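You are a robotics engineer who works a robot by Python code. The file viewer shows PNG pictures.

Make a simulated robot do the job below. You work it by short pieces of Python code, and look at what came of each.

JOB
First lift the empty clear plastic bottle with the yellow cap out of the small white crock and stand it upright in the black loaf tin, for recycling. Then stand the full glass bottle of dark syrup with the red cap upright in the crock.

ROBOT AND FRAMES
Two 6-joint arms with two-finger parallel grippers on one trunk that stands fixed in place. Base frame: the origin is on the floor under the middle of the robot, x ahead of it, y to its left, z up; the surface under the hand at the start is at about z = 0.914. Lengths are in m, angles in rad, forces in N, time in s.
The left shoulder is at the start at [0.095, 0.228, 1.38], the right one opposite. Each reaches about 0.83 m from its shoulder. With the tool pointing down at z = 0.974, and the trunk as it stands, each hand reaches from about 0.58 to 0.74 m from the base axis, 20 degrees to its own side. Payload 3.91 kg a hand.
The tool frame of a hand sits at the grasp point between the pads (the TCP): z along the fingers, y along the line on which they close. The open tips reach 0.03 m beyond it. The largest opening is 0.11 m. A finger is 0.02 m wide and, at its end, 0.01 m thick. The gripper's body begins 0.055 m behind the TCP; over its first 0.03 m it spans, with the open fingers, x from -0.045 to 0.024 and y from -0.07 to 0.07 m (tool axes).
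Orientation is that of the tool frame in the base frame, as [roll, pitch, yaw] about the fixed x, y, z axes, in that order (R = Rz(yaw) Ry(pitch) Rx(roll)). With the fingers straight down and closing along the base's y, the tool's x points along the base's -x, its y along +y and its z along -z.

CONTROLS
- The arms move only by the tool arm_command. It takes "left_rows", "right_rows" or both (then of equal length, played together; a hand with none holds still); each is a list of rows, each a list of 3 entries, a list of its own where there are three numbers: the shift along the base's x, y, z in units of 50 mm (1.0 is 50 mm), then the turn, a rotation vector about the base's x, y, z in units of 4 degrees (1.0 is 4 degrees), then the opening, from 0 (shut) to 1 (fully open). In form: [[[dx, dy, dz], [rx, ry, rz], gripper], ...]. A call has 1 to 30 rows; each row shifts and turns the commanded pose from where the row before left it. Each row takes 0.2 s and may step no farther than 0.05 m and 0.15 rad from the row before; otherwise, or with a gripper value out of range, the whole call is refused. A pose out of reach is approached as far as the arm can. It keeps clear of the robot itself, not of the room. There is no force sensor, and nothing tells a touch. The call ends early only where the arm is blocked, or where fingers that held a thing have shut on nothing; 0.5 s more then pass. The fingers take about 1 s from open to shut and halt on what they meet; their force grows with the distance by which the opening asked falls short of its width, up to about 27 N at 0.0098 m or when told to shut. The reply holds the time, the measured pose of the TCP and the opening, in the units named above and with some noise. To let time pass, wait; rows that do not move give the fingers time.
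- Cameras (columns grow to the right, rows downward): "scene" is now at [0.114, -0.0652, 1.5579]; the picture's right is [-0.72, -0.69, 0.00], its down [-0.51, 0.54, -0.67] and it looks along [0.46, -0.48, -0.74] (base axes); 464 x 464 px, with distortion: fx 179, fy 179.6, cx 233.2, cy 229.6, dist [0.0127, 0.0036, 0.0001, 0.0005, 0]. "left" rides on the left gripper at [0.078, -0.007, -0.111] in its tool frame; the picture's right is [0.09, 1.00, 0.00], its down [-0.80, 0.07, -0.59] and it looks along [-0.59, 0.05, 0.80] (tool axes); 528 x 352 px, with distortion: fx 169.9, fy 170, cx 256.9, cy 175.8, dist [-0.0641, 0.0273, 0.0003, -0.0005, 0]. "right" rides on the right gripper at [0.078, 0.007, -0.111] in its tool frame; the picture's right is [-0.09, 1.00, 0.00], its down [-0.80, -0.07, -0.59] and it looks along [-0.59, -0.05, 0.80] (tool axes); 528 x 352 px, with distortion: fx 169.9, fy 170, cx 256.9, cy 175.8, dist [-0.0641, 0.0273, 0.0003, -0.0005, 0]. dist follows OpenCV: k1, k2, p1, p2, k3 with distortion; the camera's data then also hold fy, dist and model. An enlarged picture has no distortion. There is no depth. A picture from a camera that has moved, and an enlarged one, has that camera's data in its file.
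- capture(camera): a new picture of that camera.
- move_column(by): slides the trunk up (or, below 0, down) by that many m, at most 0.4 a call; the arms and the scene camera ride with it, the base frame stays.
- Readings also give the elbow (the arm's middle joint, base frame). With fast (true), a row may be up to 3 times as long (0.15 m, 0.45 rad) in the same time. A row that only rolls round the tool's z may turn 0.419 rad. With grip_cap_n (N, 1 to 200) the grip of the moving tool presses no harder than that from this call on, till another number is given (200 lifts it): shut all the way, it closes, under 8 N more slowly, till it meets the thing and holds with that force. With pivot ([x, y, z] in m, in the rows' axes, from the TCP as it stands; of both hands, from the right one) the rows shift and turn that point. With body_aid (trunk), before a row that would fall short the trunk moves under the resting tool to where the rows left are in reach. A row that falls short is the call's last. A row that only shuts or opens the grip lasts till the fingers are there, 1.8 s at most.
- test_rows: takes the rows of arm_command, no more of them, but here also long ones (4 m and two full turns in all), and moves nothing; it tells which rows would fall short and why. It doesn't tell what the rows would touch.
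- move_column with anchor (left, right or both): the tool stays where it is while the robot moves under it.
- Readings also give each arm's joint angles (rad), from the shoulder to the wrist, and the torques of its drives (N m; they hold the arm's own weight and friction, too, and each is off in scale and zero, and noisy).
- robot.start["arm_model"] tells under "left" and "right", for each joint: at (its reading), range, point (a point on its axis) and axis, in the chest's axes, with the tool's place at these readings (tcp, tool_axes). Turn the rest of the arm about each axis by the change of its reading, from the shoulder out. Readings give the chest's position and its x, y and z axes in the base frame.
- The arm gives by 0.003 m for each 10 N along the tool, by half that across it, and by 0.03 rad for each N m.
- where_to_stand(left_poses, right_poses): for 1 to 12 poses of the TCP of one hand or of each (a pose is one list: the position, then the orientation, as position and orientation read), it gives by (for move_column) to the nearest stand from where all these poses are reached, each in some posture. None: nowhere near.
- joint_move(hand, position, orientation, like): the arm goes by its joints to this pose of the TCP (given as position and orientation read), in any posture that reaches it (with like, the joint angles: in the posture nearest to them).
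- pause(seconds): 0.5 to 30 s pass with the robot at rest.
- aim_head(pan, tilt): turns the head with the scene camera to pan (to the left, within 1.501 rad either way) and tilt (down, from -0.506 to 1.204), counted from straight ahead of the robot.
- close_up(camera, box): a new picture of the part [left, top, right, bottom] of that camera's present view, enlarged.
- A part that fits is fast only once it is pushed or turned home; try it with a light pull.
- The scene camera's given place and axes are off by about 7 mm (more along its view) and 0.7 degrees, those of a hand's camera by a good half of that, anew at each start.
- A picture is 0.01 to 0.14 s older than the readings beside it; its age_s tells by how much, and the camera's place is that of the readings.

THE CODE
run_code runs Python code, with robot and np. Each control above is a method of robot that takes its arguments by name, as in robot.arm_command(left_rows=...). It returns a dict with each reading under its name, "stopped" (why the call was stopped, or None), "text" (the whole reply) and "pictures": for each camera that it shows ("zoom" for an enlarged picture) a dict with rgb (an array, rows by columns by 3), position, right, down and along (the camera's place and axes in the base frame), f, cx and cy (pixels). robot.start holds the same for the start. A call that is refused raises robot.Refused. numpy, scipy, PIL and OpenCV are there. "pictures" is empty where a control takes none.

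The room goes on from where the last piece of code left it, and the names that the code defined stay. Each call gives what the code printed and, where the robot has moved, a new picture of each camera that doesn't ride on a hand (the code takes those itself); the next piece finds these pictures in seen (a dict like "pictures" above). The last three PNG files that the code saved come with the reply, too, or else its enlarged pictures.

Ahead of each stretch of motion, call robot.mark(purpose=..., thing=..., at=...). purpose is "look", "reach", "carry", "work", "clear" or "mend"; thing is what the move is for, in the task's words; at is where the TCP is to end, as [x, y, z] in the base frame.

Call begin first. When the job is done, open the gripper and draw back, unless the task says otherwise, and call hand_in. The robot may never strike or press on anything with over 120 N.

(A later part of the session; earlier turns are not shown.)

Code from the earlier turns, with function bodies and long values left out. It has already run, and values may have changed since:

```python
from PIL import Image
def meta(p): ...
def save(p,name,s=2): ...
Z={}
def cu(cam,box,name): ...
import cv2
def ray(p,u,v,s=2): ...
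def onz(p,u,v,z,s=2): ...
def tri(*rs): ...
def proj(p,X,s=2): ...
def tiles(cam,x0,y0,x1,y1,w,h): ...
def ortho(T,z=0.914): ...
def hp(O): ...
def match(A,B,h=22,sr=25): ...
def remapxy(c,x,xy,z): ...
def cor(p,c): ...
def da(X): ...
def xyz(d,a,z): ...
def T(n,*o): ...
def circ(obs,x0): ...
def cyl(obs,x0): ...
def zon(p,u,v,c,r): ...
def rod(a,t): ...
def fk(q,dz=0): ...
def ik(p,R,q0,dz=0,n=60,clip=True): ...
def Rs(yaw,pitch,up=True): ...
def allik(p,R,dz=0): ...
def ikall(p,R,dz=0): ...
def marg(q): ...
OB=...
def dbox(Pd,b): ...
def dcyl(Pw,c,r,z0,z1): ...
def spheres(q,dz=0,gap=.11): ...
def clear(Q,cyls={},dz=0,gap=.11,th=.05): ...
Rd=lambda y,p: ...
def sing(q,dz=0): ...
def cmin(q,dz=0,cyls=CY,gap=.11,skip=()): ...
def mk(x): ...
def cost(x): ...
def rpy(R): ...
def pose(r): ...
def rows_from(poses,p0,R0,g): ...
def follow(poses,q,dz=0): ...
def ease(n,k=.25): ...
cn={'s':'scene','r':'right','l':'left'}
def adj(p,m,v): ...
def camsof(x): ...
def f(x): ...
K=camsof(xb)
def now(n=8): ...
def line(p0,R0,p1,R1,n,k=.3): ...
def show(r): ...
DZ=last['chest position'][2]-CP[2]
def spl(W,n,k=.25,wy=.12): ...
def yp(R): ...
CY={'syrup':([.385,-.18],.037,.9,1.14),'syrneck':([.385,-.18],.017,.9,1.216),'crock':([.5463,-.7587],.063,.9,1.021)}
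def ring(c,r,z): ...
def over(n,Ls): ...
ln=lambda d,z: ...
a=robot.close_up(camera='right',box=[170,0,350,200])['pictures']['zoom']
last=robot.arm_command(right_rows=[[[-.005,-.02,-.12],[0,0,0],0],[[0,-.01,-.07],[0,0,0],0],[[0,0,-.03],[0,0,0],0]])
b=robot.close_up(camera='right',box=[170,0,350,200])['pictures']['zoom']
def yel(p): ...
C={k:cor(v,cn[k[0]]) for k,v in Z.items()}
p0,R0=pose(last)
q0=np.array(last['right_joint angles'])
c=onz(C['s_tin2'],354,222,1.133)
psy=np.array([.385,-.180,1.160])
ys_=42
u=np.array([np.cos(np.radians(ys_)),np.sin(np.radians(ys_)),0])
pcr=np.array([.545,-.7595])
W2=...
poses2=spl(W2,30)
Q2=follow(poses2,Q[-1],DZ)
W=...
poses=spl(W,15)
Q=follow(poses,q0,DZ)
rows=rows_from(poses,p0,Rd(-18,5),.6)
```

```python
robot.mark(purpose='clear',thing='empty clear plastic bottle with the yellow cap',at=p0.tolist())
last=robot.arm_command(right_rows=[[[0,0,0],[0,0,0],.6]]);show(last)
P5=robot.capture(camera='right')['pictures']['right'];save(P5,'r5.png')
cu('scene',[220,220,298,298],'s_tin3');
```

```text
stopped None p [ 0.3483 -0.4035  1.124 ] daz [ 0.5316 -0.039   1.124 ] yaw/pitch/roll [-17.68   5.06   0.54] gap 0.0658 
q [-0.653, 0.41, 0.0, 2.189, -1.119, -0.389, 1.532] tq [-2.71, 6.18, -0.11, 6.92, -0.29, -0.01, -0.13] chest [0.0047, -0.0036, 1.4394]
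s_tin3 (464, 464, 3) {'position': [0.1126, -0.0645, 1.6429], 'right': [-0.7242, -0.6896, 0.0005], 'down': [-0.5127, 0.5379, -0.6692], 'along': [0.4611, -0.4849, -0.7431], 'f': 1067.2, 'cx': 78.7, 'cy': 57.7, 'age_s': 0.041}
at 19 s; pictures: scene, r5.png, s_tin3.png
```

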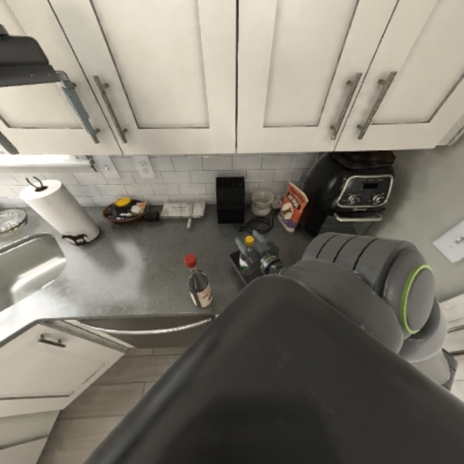

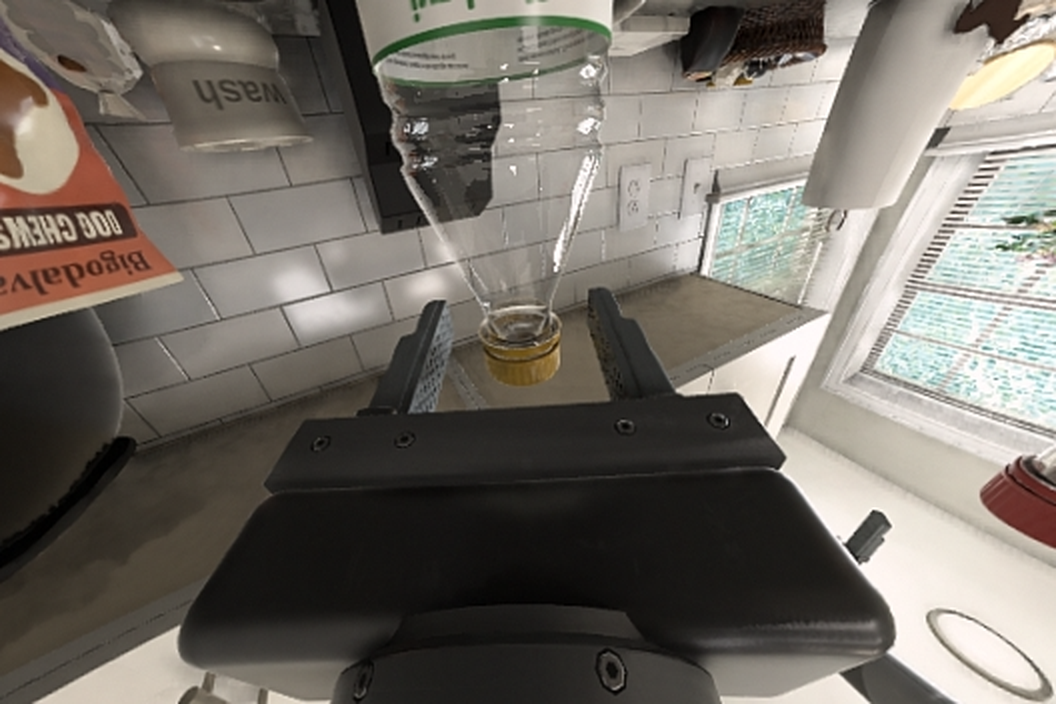

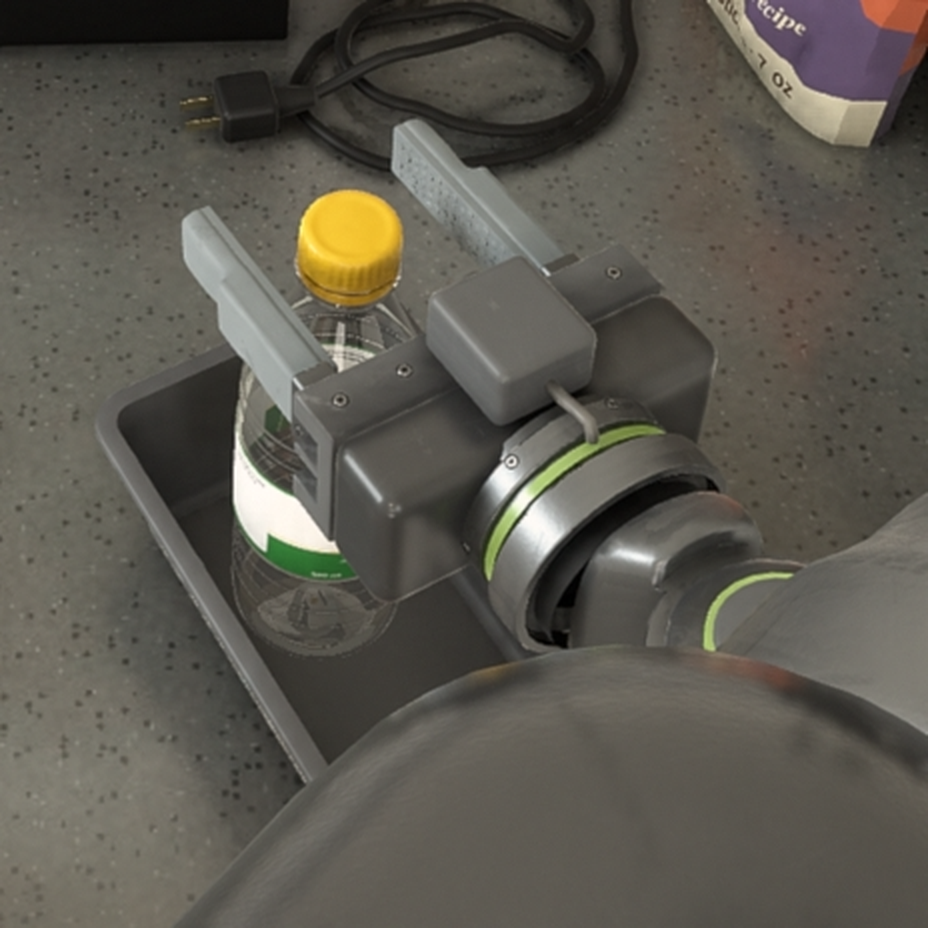

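```python
poses=spl(W,17);rows=rows_from(poses,p0,Rd(-18,5),.6)
robot.mark(purpose='reach',thing='full glass bottle of dark syrup with the red cap',at=psy.tolist())
last=robot.arm_command(right_rows=rows);show(last)
P6=robot.capture(camera='right')['pictures']['right'];save(P6,'r6.png')
cu('right',[170,80,350,210],'r_neck');cu('scene',[170,225,280,335],'s_presyr');
```

```text
rows 17 max step 0.020438850706290076 0.10199418489036571
stopped None p [ 0.3306 -0.2264  1.1605] daz [0.3939 0.0737 1.1605] yaw/pitch/roll [42.09  4.83  0.5 ] gap 0.0658 
q [-0.588, 0.524, 0.0, 2.272, 1.806, -0.559, -1.337] tq [-2.03, 6.17, -0.19, 6.7, 0.58, 0.15, -0.18] chest [0.0049, -0.0036, 1.4394]
r_neck (354, 528, 3) {'position': [0.2387, -0.3002, 1.0919], 'right': [-0.6624, 0.7432, 0.0952], 'down': [-0.3353, -0.4076, 0.8494], 'along': [0.67, 0.5306, 0.5191], 'f': 449.9, 'cx': 255.0, 'cy': 261.8, 'age_s': 0.018}
s_presyr (464, 464, 3) {'position': [0.1129, -0.0646, 1.6428], 'right': [-0.7242, -0.6896, 0.0006], 'down': [-0.5128, 0.538, -0.669], 'along': [0.461, -0.4849, -0.7432], 'f': 756.0, 'cx': 266.5, 'cy': 20.8, 'age_s': 0.028}
at 23 s; pictures: scene, r6.png, r_neck.png, s_presyr.png
```

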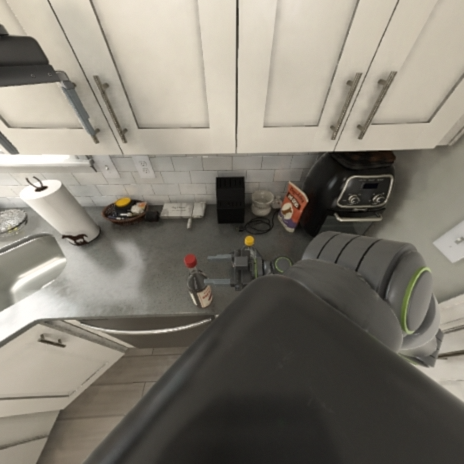

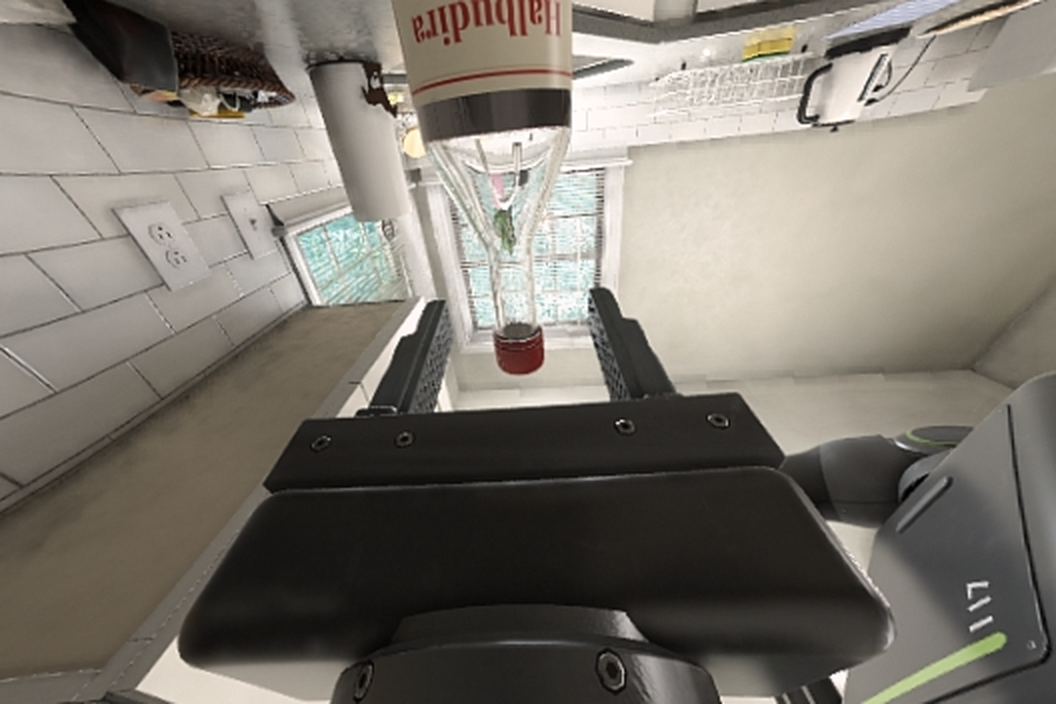

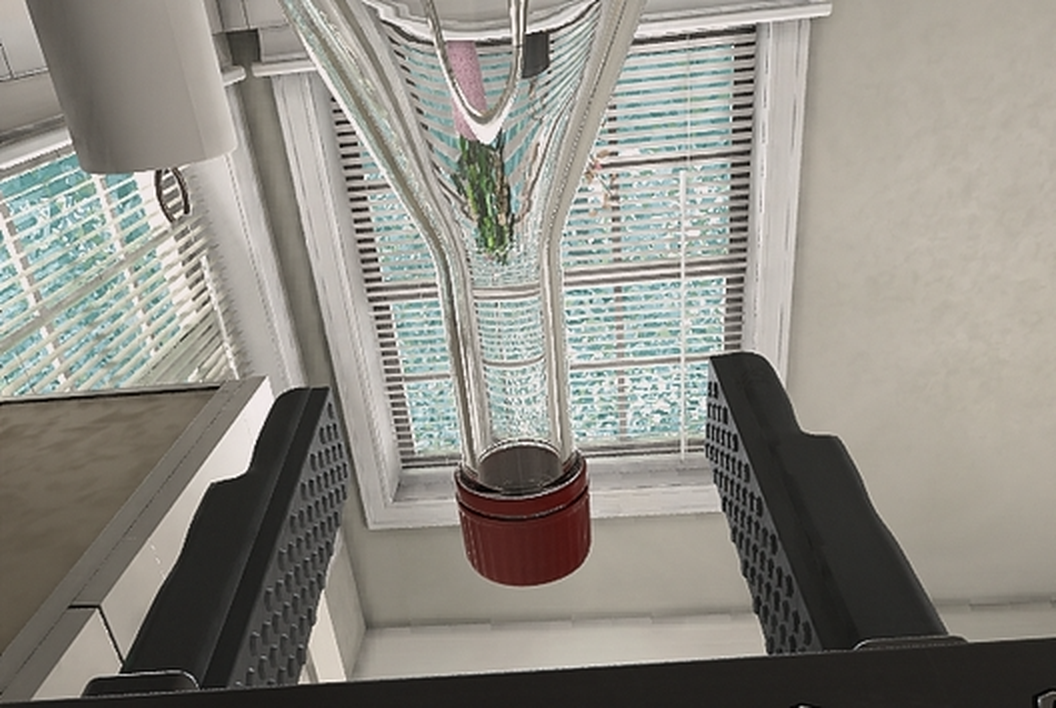

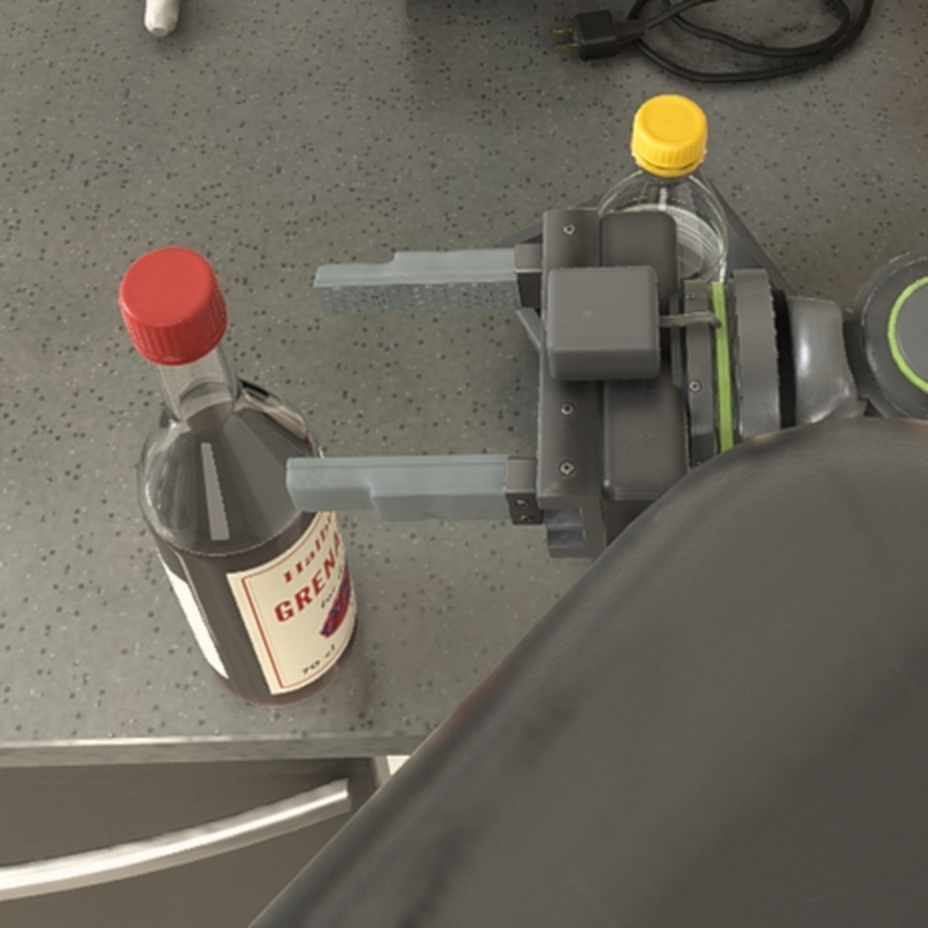

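```python
C={k:cor(v,cn[k[0]]) for k,v in Z.items()}
rc=cyl([(K['s_syr'],[(113,315),(124,345),(203,295),(209,320)]),(K['r_syr'],[(680,541),(730,566),(800,388),(870,415)]),(C['r_neck'],[(456,490),(463,545),(587,475),(591,535)]),(C['s_presyr'],[(121,305),(131,337),(217,283),(227,318)])],[.386,-.181,.02])
print('neck start',zon(C['r_neck'],435,260,rc[:2],0),zon(C['r_neck'],561,245,rc[:2],0),'cap bottom',zon(C['r_neck'],521,470,rc[:2],0),'top',zon(C['r_neck'],527,586,rc[:2],.015))
p0,R0=pose(last);q0=np.array(last['right_joint angles'])
print('neck in tool',R0.T@(np.r_[rc[:2],1.165]-p0))
# finger tips in the tool frame, as this camera sees them
for uv in[(329,388),(712,357)]:
    o,d=ray(C['r_neck'],*uv);o=R0.T@(o-p0);d=R0.T@d;print(o+d*(.03-o[2])/d[2])
```

```text
cyl [ 0.3852 -0.1798  0.0161] [0.3995 0.1452 0.    ] [-0.0004 -0.0002  0.0006  0.0002  0.0005  0.0002  0.0002 -0.0002 -0.0002
  0.0001  0.0003  0.0005 -0.0004  0.0003 -0.0006 -0.0007]
neck start 1.138419980598248 1.1381194056898367 cap bottom 1.1913256392937706 top 1.2153088327081785
neck in tool [-0.0105 -0.0019  0.0711]
[ 0.0093 -0.0325  0.03  ]
[0.0094 0.0361 0.03  ]
at 23 s; pictures: none, as the robot has not moved
```

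```python
pg=np.r_[rc[:2],1.166]-0.0015*R0[:,1]
poses=line(p0,Rd(42,5),pg,Rd(42,5),5)
rows=rows_from(poses,p0,Rd(42,5),np.linspace(.6,.48,5))+[[[0,0,0],[0,0,0],0.0]]
robot.mark(purpose='reach',thing='full glass bottle of dark syrup with the red cap',at=pg.tolist())
last=robot.arm_command(right_rows=rows,grip_cap_n=200);show(last)
pgs,Rgs=pose(last)
cu('right',[150,0,370,215],'r_g0');cu('scene',[170,225,280,335],'s_g0');
```

```text
rows 5 max step 0.018632080152865136 0.0
stopped None p [ 0.3866 -0.1815  1.166 ] daz [0.4017 0.145  1.166 ] yaw/pitch/roll [42.01  4.8   0.16] gap 0.0272 
q [-0.389, 0.279, 0.0, 2.253, 1.395, -0.731, -1.04] tq [-0.03, 4.24, -0.06, 5.75, 0.34, 0.23, -0.01] chest [0.004, -0.0025, 1.4396]
r_g0 (354, 528, 3) {'position': [0.2947, -0.2551, 1.0966], 'right': [-0.6622, 0.7437, 0.0907], 'down': [-0.341, -0.4069, 0.8475], 'along': [0.6672, 0.5303, 0.5231], 'f': 269.9, 'cx': 258.6, 'cy': 290.2, 'age_s': 0.043}
s_g0 (464, 464, 3) {'position': [0.1129, -0.0638, 1.6429], 'right': [-0.7242, -0.6896, 0.001], 'down': [-0.5128, 0.5376, -0.6693], 'along': [0.461, -0.4852, -0.743], 'f': 756.0, 'cx': 266.5, 'cy': 20.8, 'age_s': 0.019}
at 26 s; pictures: scene, r_g0.png, s_g0.png
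```

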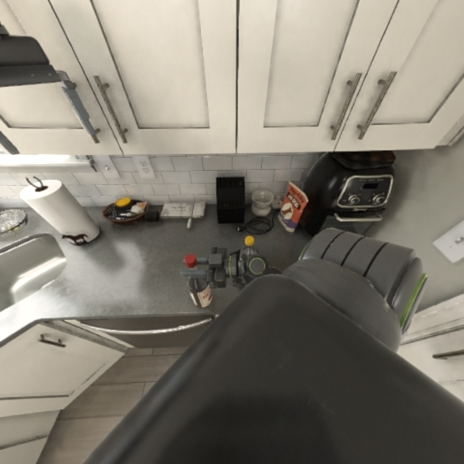

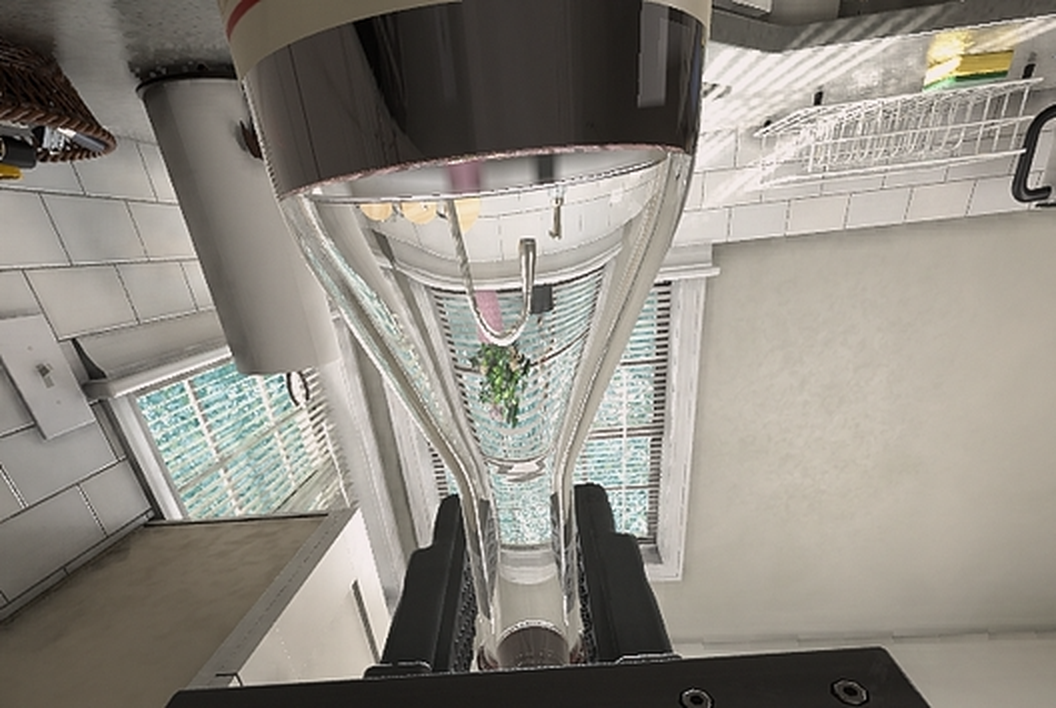

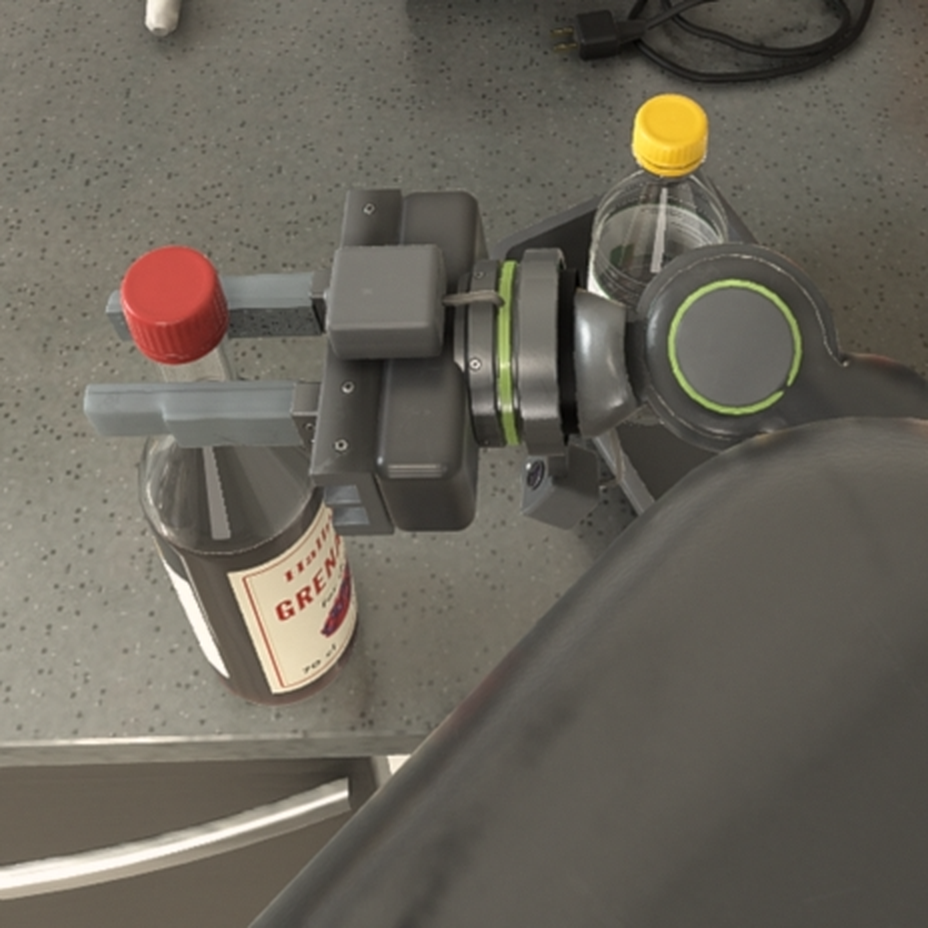

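```python
robot.mark(purpose='carry',thing='full glass bottle of dark syrup with the red cap',at=[.545,-.7605,1.217])
poses=line(pgs,Rd(42,5),pgs+[.003,0,.045],Rd(42,5),5,.4)
last=robot.arm_command(right_rows=rows_from(poses,pgs,Rd(42,5),0));show(last)
cu('right',[150,0,370,215],'r_g1');cu('scene',[160,215,280,335],'s_g1');
```

```text
rows 5 max step 0.013666633071248128 0.0
stopped None p [ 0.3908 -0.1811  1.2086] daz [0.4044 0.1483 1.2086] yaw/pitch/roll [42.31  4.68  0.29] gap 0.0291 
q [-0.342, 0.349, 0.0, 2.372, 1.257, -0.726, -0.782] tq [5.01, 3.13, -0.22, 11.79, 1.64, 2.35, -0.16] chest [0.0055, -0.0034, 1.4389]
r_g1 (354, 528, 3) {'position': [0.2984, -0.2561, 1.1386], 'right': [-0.6609, 0.7449, 0.091], 'down': [-0.3423, -0.4072, 0.8468], 'along': [0.6678, 0.5284, 0.5241], 'f': 269.9, 'cx': 258.6, 'cy': 290.2, 'age_s': 0.038}
s_g1 (464, 464, 3) {'position': [0.115, -0.0648, 1.6426], 'right': [-0.7242, -0.6896, 0.0015], 'down': [-0.5137, 0.5381, -0.6683], 'along': [0.46, -0.4847, -0.7439], 'f': 693.1, 'cx': 282.9, 'cy': 57.7, 'age_s': 0.048}
at 27 s; pictures: scene, r_g1.png, s_g1.png
```

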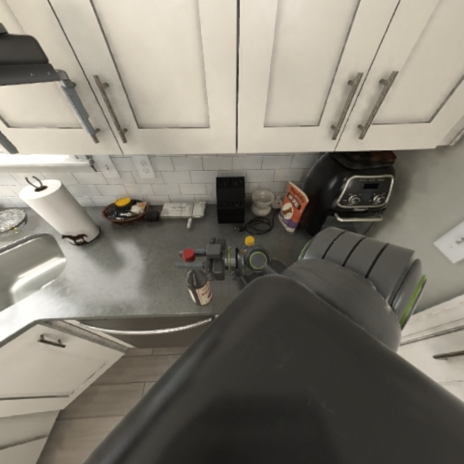

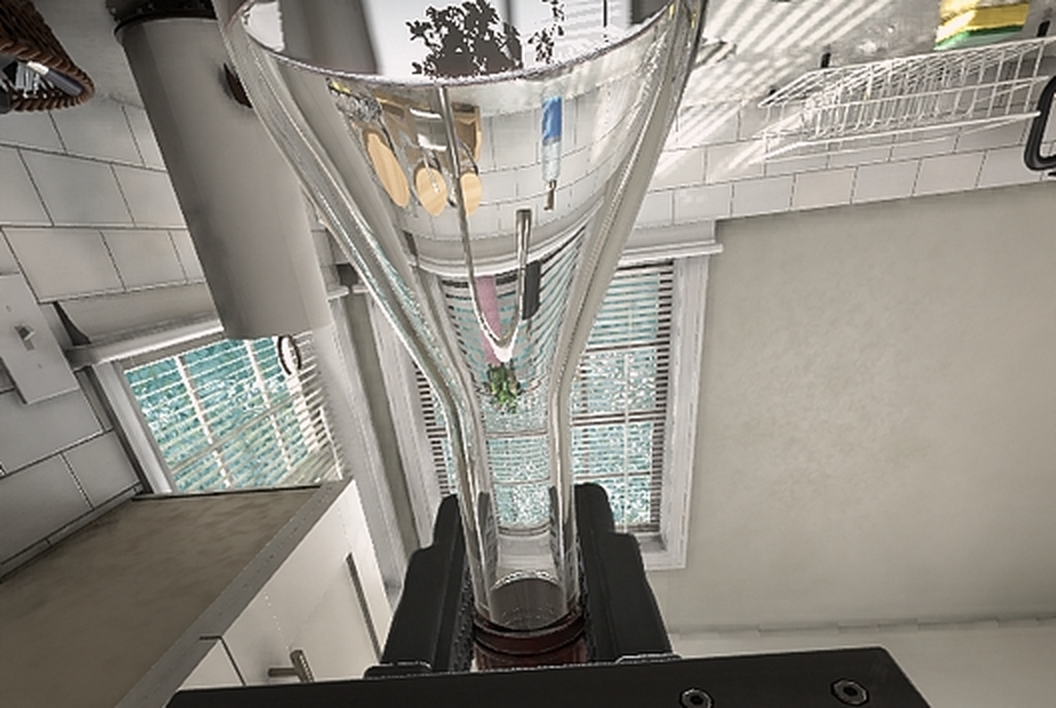

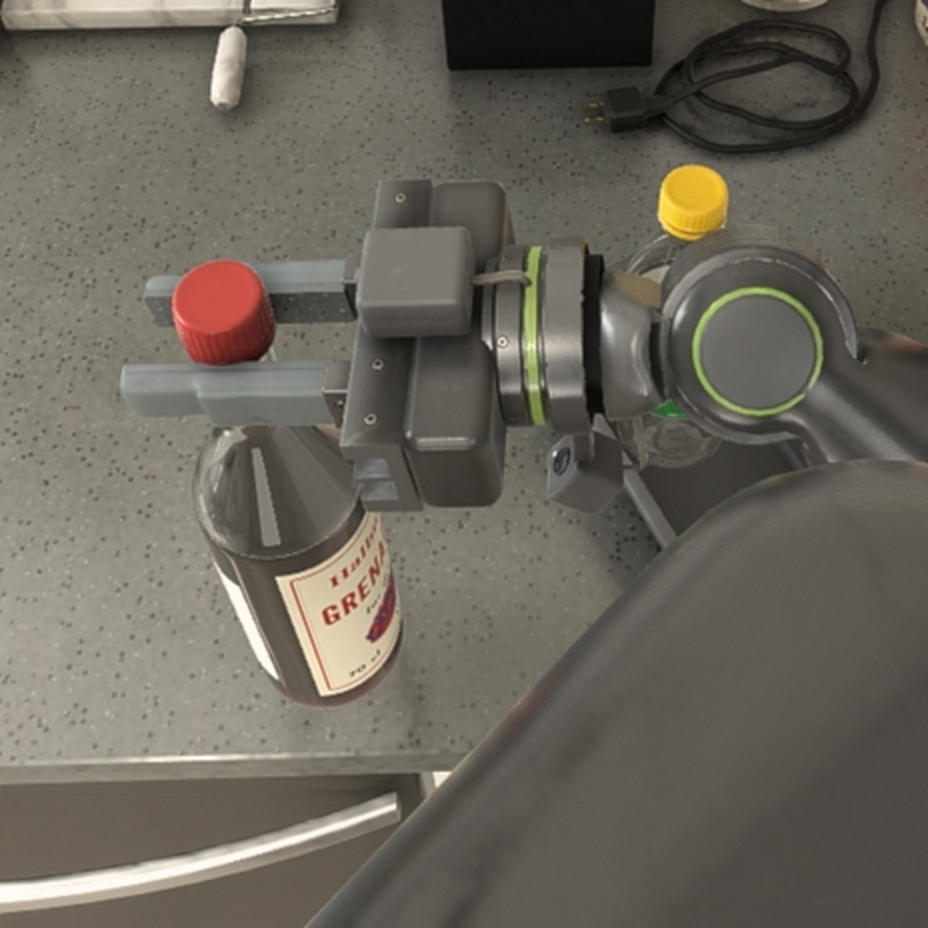

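```python
cu('right',[215,145,305,205],'r_g2');cu('scene',[165,232,215,282],'s_g2');
im=(255*(Z['r_g2']['rgb']/255.)**.6).astype(np.uint8);Image.fromarray(im).resize((1056,708),Image.LANCZOS).save('r_g2.png')
r=robot.capture(camera='right');print(r['text'])
C={k:cor(v,cn[k[0]]) for k,v in Z.items()}
p0,R0=pose(last)
print('neck start',zon(C['r_g0'],460,487,pgs[:2],0)-pgs[2],zon(C['r_g1'],442,408,p0[:2],0)-p0[2],zon(C['r_g1'],572,392,p0[:2],0)-p0[2])
print('cap bottom',zon(C['r_g1'],528,630,p0[:2],.016)-p0[2])
for uvs in[[(438,285),(561,272)],[(456,410),(570,398)],[(461,450),(574,440)]]:
    w=0
    for uv in uvs:
        o,d=ray(C['r_neck'],*uv);n=np.array([-d[1],d[0]]);n/=np.linalg.norm(n);w+=abs((rc[:2]-o[:2])@n)
    print('neck width',w)
```

```text
r_g2 (354, 528, 3) {'position': [0.2984, -0.2561, 1.1386], 'right': [-0.6609, 0.7449, 0.091], 'down': [-0.3423, -0.4072, 0.8468], 'along': [0.6678, 0.5284, 0.5241], 'f': 990.3, 'cx': 245.2, 'cy': 181.7, 'age_s': 0.038}
s_g2 (464, 464, 3) {'position': [0.115, -0.0648, 1.6426], 'right': [-0.7242, -0.6896, 0.0015], 'down': [-0.5137, 0.5381, -0.6683], 'along': [0.46, -0.4847, -0.7439], 'f': 1664.2, 'cx': 633.1, 'cy': -21.4, 'age_s': 0.048}
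taken
neck start -0.026716064566857822 -0.04548478745480389 -0.04602360263540839
cap bottom 0.006598681388052974
neck width 0.02668572088910326
neck width 0.026705929195680676
neck width 0.027131931761298987
at 27 s; pictures: s_g2.png, r_g2.png
```

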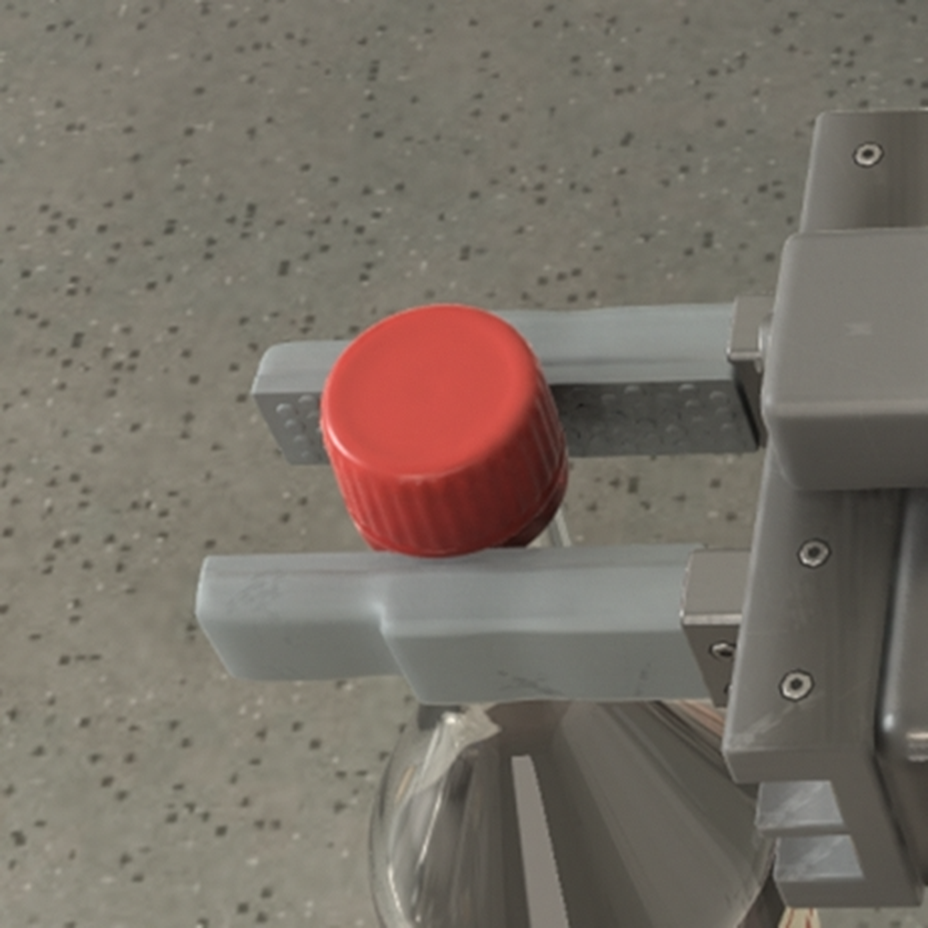

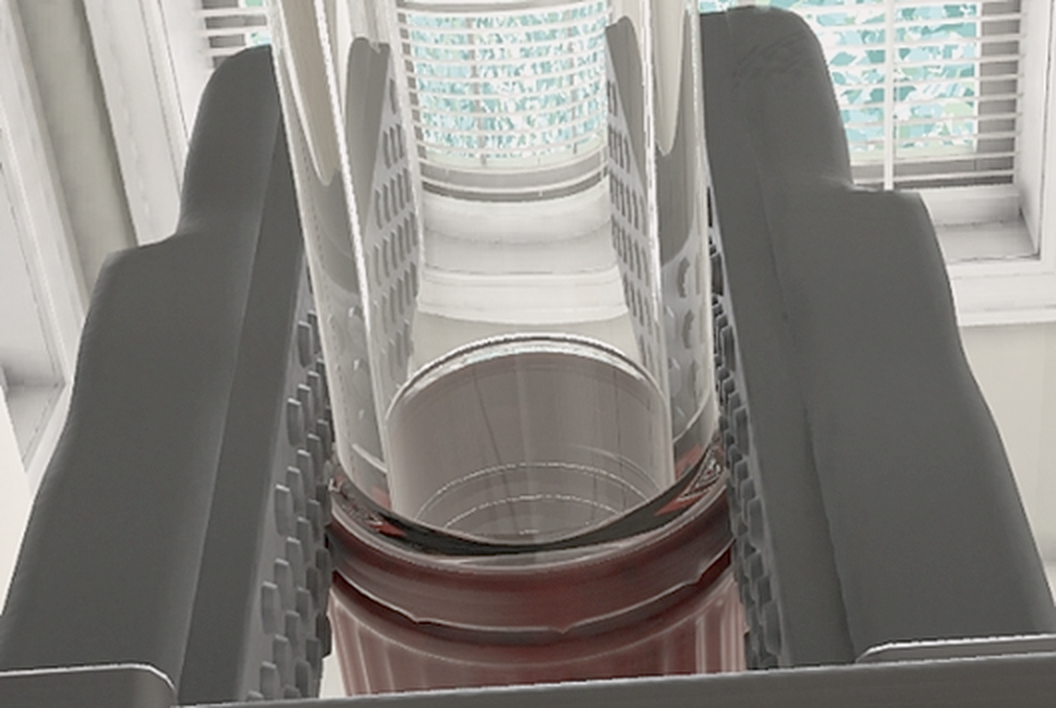

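```python
a=Z['r_g2']
last=robot.pause(seconds=2);show(last)
b=cu('right',[215,145,305,205],'r_g3')
def shift(a,b,box=(195,255,335,325)):
    g=lambda p:cv2.cvtColor(p['rgb'],cv2.COLOR_RGB2GRAY).astype(np.float32)
    A,B=g(a),g(b);x0,y0,x1,y1=box;r=cv2.matchTemplate(B,A[y0:y1,x0:x1],cv2.TM_CCOEFF_NORMED);k=np.unravel_index(r.argmax(),r.shape)
    sp=lambda m,c,p:0.5*(m-p)/(m-2*c+p)
    return k[1]-x0+sp(r[k[0],k[1]-1],r[k],r[k[0],k[1]+1]),k[0]-y0+sp(r[k[0]-1,k[1]],r[k],r[k[0]+1,k[1]]),r[k]
print('shift px (8 px = 1 mm)',shift(a,b))
cu('right',[150,0,370,215],'r_g4');
```

```text
stopped None p [ 0.3908 -0.1811  1.2083] daz [0.4044 0.1483 1.2083] yaw/pitch/roll [42.2   4.85  0.35] gap 0.0269 
q [-0.342, 0.349, 0.0, 2.372, 1.257, -0.726, -0.78] tq [5.04, 3.36, 0.02, 12.15, 1.57, 2.31, -0.1] chest [0.0055, -0.0034, 1.4389]
r_g3 (354, 528, 3) {'position': [0.2982, -0.2563, 1.1384], 'right': [-0.6618, 0.7438, 0.0938], 'down': [-0.3393, -0.4088, 0.8472], 'along': [0.6685, 0.5288, 0.5229], 'f': 990.3, 'cx': 245.2, 'cy': 181.7, 'age_s': 0.031}
shift px (8 px = 1 mm) (np.float64(0.22222435474395752), np.float64(-0.012543910183012486), np.float32(0.9920101))
r_g4 (354, 528, 3) {'position': [0.2982, -0.2563, 1.1384], 'right': [-0.6618, 0.7438, 0.0938], 'down': [-0.3393, -0.4088, 0.8472], 'along': [0.6685, 0.5288, 0.5229], 'f': 269.9, 'cx': 258.6, 'cy': 290.2, 'age_s': 0.031}
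at 29 s; pictures: scene, r_g3.png, r_g4.png
```

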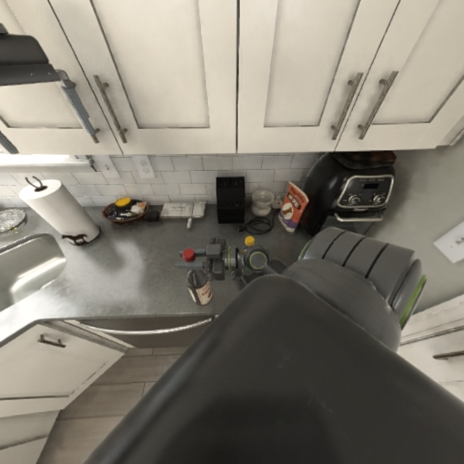

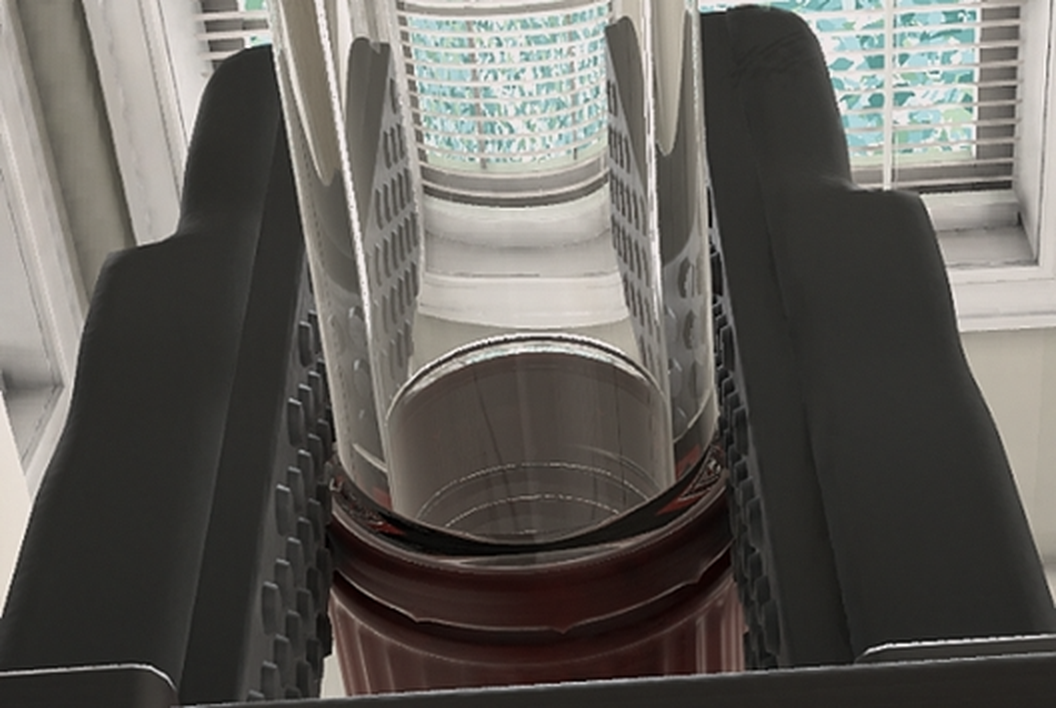

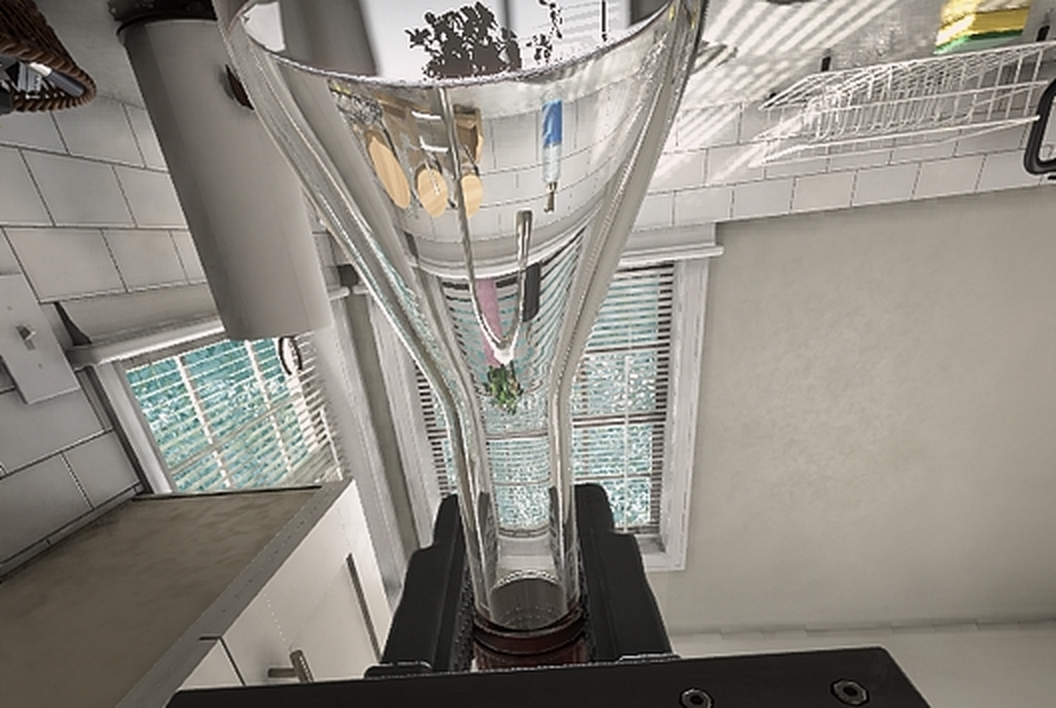

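```python
p0,R0=pose(last);q0=np.array(last['right_joint angles'])
def ease(n,k=.25):
    t=(np.arange(n)+.5)/n;v=np.sin(np.minimum(1,np.minimum(t,1-t)/k)*np.pi/2)*.94+.06;return np.cumsum(v)/v.sum()
W2=[[*p0,42,5],[.412,-.186,1.24,41,5],[.458,-.225,1.272,35,5],[.508,-.37,1.282,7,5],[*xyz(.72,-.04,1.29),-21,5],[*xyz(.765,-.102,1.299),-34,5],[*xyz(.805,-.135,1.309),-41,5]]
poses2=spl(W2,30,.2);Q2=follow(poses2,q0,DZ);print(clear(Q2,{k:CY[k] for k in('plastic','pcap','crock')},DZ,gap=.03,th=.07))
def bclear(poses):
    best={}
    for i,(p,R) in enumerate(poses):
        S=np.vstack([ring(p,r,p[2]+z) for r,z in[(.0365,-.271),(.0365,-.23),(.0365,-.19),(.0365,-.15),(.0365,-.1),(.016,.031)]]);Pd=da(S.T).T
        for n,c in [(n,dbox(Pd,b).min()) for n,b in OB.items()]+[(n,dcyl(S,*CY[n]).min()) for n in('plastic','crock')]:
            if c<best.get(n,(.08,))[0]:best[n]=(round(float(c),3),i)
    return best
print(bclear(poses2))
for (p,R),q in list(zip(poses2,Q2))[::3]+[(poses2[-1],Q2[-1])]:print(np.round(p,3),round(yp(R)[0]),np.round(q,2),round(sing(q),2),np.round(da(fk(q,DZ)[2][3]),3),np.round(da(fk(q,DZ)[2][5]),3))
rows=rows_from(poses2,p0,Rd(42,5),0);print(robot.test_rows(right_rows=rows)['text'])
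poses3=spl([W2[-1],[*xyz(.86,-.149,1.309),-43,5],[.545,-.7605,1.309,-44,5]],9);Q3=follow(poses3,Q2[-1],DZ);print(clear(Q3,{},DZ,gap=.03,th=.07),bclear(poses3))
for q in Q3[::2]:print(np.round(da(fk(q,DZ)[2][3]),3),np.round(da(fk(q,DZ)[2][5]),3),np.round(da(fk(q,DZ)[3][5]),2))
```

```text
sing -0.93 marg 0.12 q6 -0.5 dq [0.05 0.07 0.   0.04 0.14 0.05 0.16]
{'cab': (0.013, 'body', 29), 'cabh': (0.052, 'fore', 29), 'pcap': (0.05, 'cam', 14)}
{'counter': (0.027, 0), 'tin': (0.022, 14), 'cab': (0.036, 29), 'knife2': (0.043, 24), 'knife': (0.071, 29), 'crock': (0.026, 29)}
[ 0.393 -0.181  1.212] 42 [-0.32  0.37  0.    2.36  1.24 -0.72 -0.75] -1.32 [ 0.243 -0.263  1.124] [ 0.396 -0.039  1.229]
[ 0.417 -0.188  1.245] 41 [-0.2   0.45  0.    2.39  1.11 -0.72 -0.5 ] -1.21 [ 0.292 -0.255  1.128] [ 0.413 -0.027  1.261]
[ 0.46  -0.228  1.273] 34 [-0.09  0.63  0.    2.35  0.96 -0.62 -0.18] -1.27 [ 0.361 -0.265  1.157] [ 0.452 -0.022  1.289]
[ 0.489 -0.284  1.278] 24 [-0.09  0.77  0.    2.29  0.68 -0.52  0.17] -1.34 [ 0.389 -0.287  1.187] [ 0.478 -0.032  1.295]
[ 0.506 -0.348  1.281] 11 [-0.1   0.89  0.    2.24  0.26 -0.51  0.65] -1.37 [ 0.407 -0.309  1.218] [ 0.499 -0.045  1.298]
[ 0.505 -0.411  1.284] 0 [-0.16  1.03  0.    2.21 -0.08 -0.57  1.09] -1.3 [ 0.418 -0.339  1.26 ] [ 0.514 -0.067  1.301]
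[ 0.493 -0.475  1.287] -11 [-0.26  1.2   0.    2.17 -0.31 -0.68  1.48] -1.16 [ 0.427 -0.366  1.314] [ 0.528 -0.094  1.303]
[ 0.481 -0.539  1.29 ] -21 [-0.34  1.35  0.    2.11 -0.4  -0.81  1.74] -1.03 [ 0.435 -0.379  1.365] [ 0.548 -0.117  1.307]
[ 0.469 -0.601  1.297] -32 [-0.39  1.46  0.    2.02 -0.36 -0.94  1.88] -0.93 [ 0.444 -0.38   1.405] [ 0.573 -0.135  1.314]
[ 0.472 -0.652  1.306] -39 [-0.35  1.49  0.    1.91 -0.29 -0.95  1.88] -1.02 [ 0.45  -0.375  1.412] [ 0.606 -0.146  1.323]
[ 0.474 -0.665  1.309] -41 [-0.33  1.48  0.    1.87 -0.26 -0.94  1.86] -1.08 [ 0.452 -0.373  1.41 ] [ 0.616 -0.148  1.326]
rows 30 max step 0.02408888530505269 0.07538898032270275
every row is in reach
sing -1.15 marg 0.67 q6 -0.61 dq [0.07 0.04 0.   0.07 0.01 0.04 0.07]
{'cab': (0.005, 'fore', 6), 'wall': (0.038, 'fing', 8), 'fryer': (0.054, 'fore', 8), 'cabh': (0.046, 'fore', 3)} {'cab': (0.036, 0), 'knife': (0.068, 2), 'knife2': (0.058, 0), 'crock': (0.017, 8), 'pouch': (0.066, 6), 'wall': (0.032, 8)}
[ 0.453 -0.372  1.405] [ 0.622 -0.149  1.326] [0.07 0.27 0.96]
[ 0.457 -0.363  1.38 ] [ 0.651 -0.154  1.326] [0.08 0.16 0.98]
[ 0.465 -0.348  1.355] [ 0.682 -0.156  1.326] [0.09 0.03 1.  ]
[ 0.477 -0.326  1.332] [ 0.714 -0.157  1.326] [ 0.09 -0.11  0.99]
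[ 0.486 -0.308  1.321] [ 0.734 -0.156  1.326] [ 0.09 -0.2   0.98]
at 29 s; pictures: scene
```

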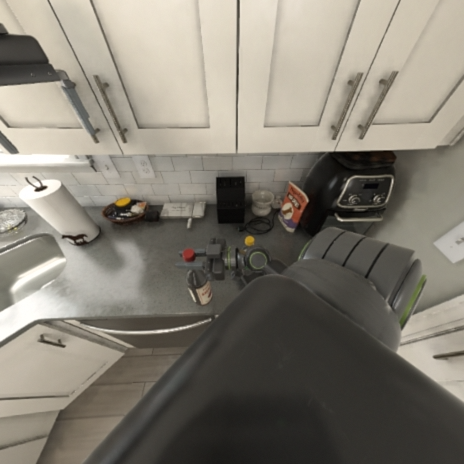

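```python
W2[-1][2]=1.307;poses2=spl(W2,30,.2);rows=rows_from(poses2,p0,Rd(42,5),0)
robot.mark(purpose='carry',thing='full glass bottle of dark syrup with the red cap',at=[.545,-.7605,1.236])
last=robot.arm_command(right_rows=rows,grip_cap_n=200);show(last);print(poses2[-1][0])
b=cu('right',[215,145,305,205],'r_g5');print('shift',shift(Z['r_g3'],b))
cu('right',[150,0,370,215],'r_g6');cu('scene',[225,135,320,230],'s_c1');cu('left',[0,0,120,90],'l_c1');
```

```text
rows 30 max step 0.02407903479213455 0.07534919293624094
stopped None p [ 0.4717 -0.665   1.3093] daz [ 0.8038 -0.1367  1.3093] yaw/pitch/roll [-40.78   5.14   0.31] gap 0.0269 
q [-0.398, 1.559, 0.0, 1.911, -0.278, -0.984, 1.962] tq [10.2, 18.48, -0.15, 0.23, -2.51, -1.34, -0.14] chest [0.0074, -0.0068, 1.4397]
[ 0.4738 -0.6647  1.307 ]
r_g5 (354, 528, 3) {'position': [0.3894, -0.5823, 1.24], 'right': [0.6555, 0.7498, 0.0909], 'down': [-0.4436, 0.2847, 0.8499], 'along': [0.6112, -0.5974, 0.5191], 'f': 990.3, 'cx': 245.2, 'cy': 181.7, 'age_s': 0.022}
shift (np.float64(0.0570422038435936), np.float64(-0.6883271634578705), np.float32(0.8707021))
r_g6 (354, 528, 3) {'position': [0.3894, -0.5823, 1.24], 'right': [0.6555, 0.7498, 0.0909], 'down': [-0.4436, 0.2847, 0.8499], 'along': [0.6112, -0.5974, 0.5191], 'f': 269.9, 'cx': 258.6, 'cy': 290.2, 'age_s': 0.022}
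s_c1 (464, 464, 3) {'position': [0.1162, -0.0693, 1.6424], 'right': [-0.7242, -0.6896, 0.0001], 'down': [-0.5142, 0.5399, -0.6664], 'along': [0.4595, -0.4827, -0.7456], 'f': 877.2, 'cx': 40.2, 'cy': 461.2, 'age_s': 0.032}
l_c1 (354, 528, 3) {'position': [0.5205, -0.1052, 1.6331], 'right': [-0.0892, 0.996, 0.0038], 'down': [0.804, 0.0698, 0.5905], 'along': [0.5879, 0.0557, -0.8071], 'f': 629.7, 'cx': 994.8, 'cy': 668.9, 'age_s': 0.026}
at 36 s; pictures: scene, r_g6.png, s_c1.png, l_c1.png
```

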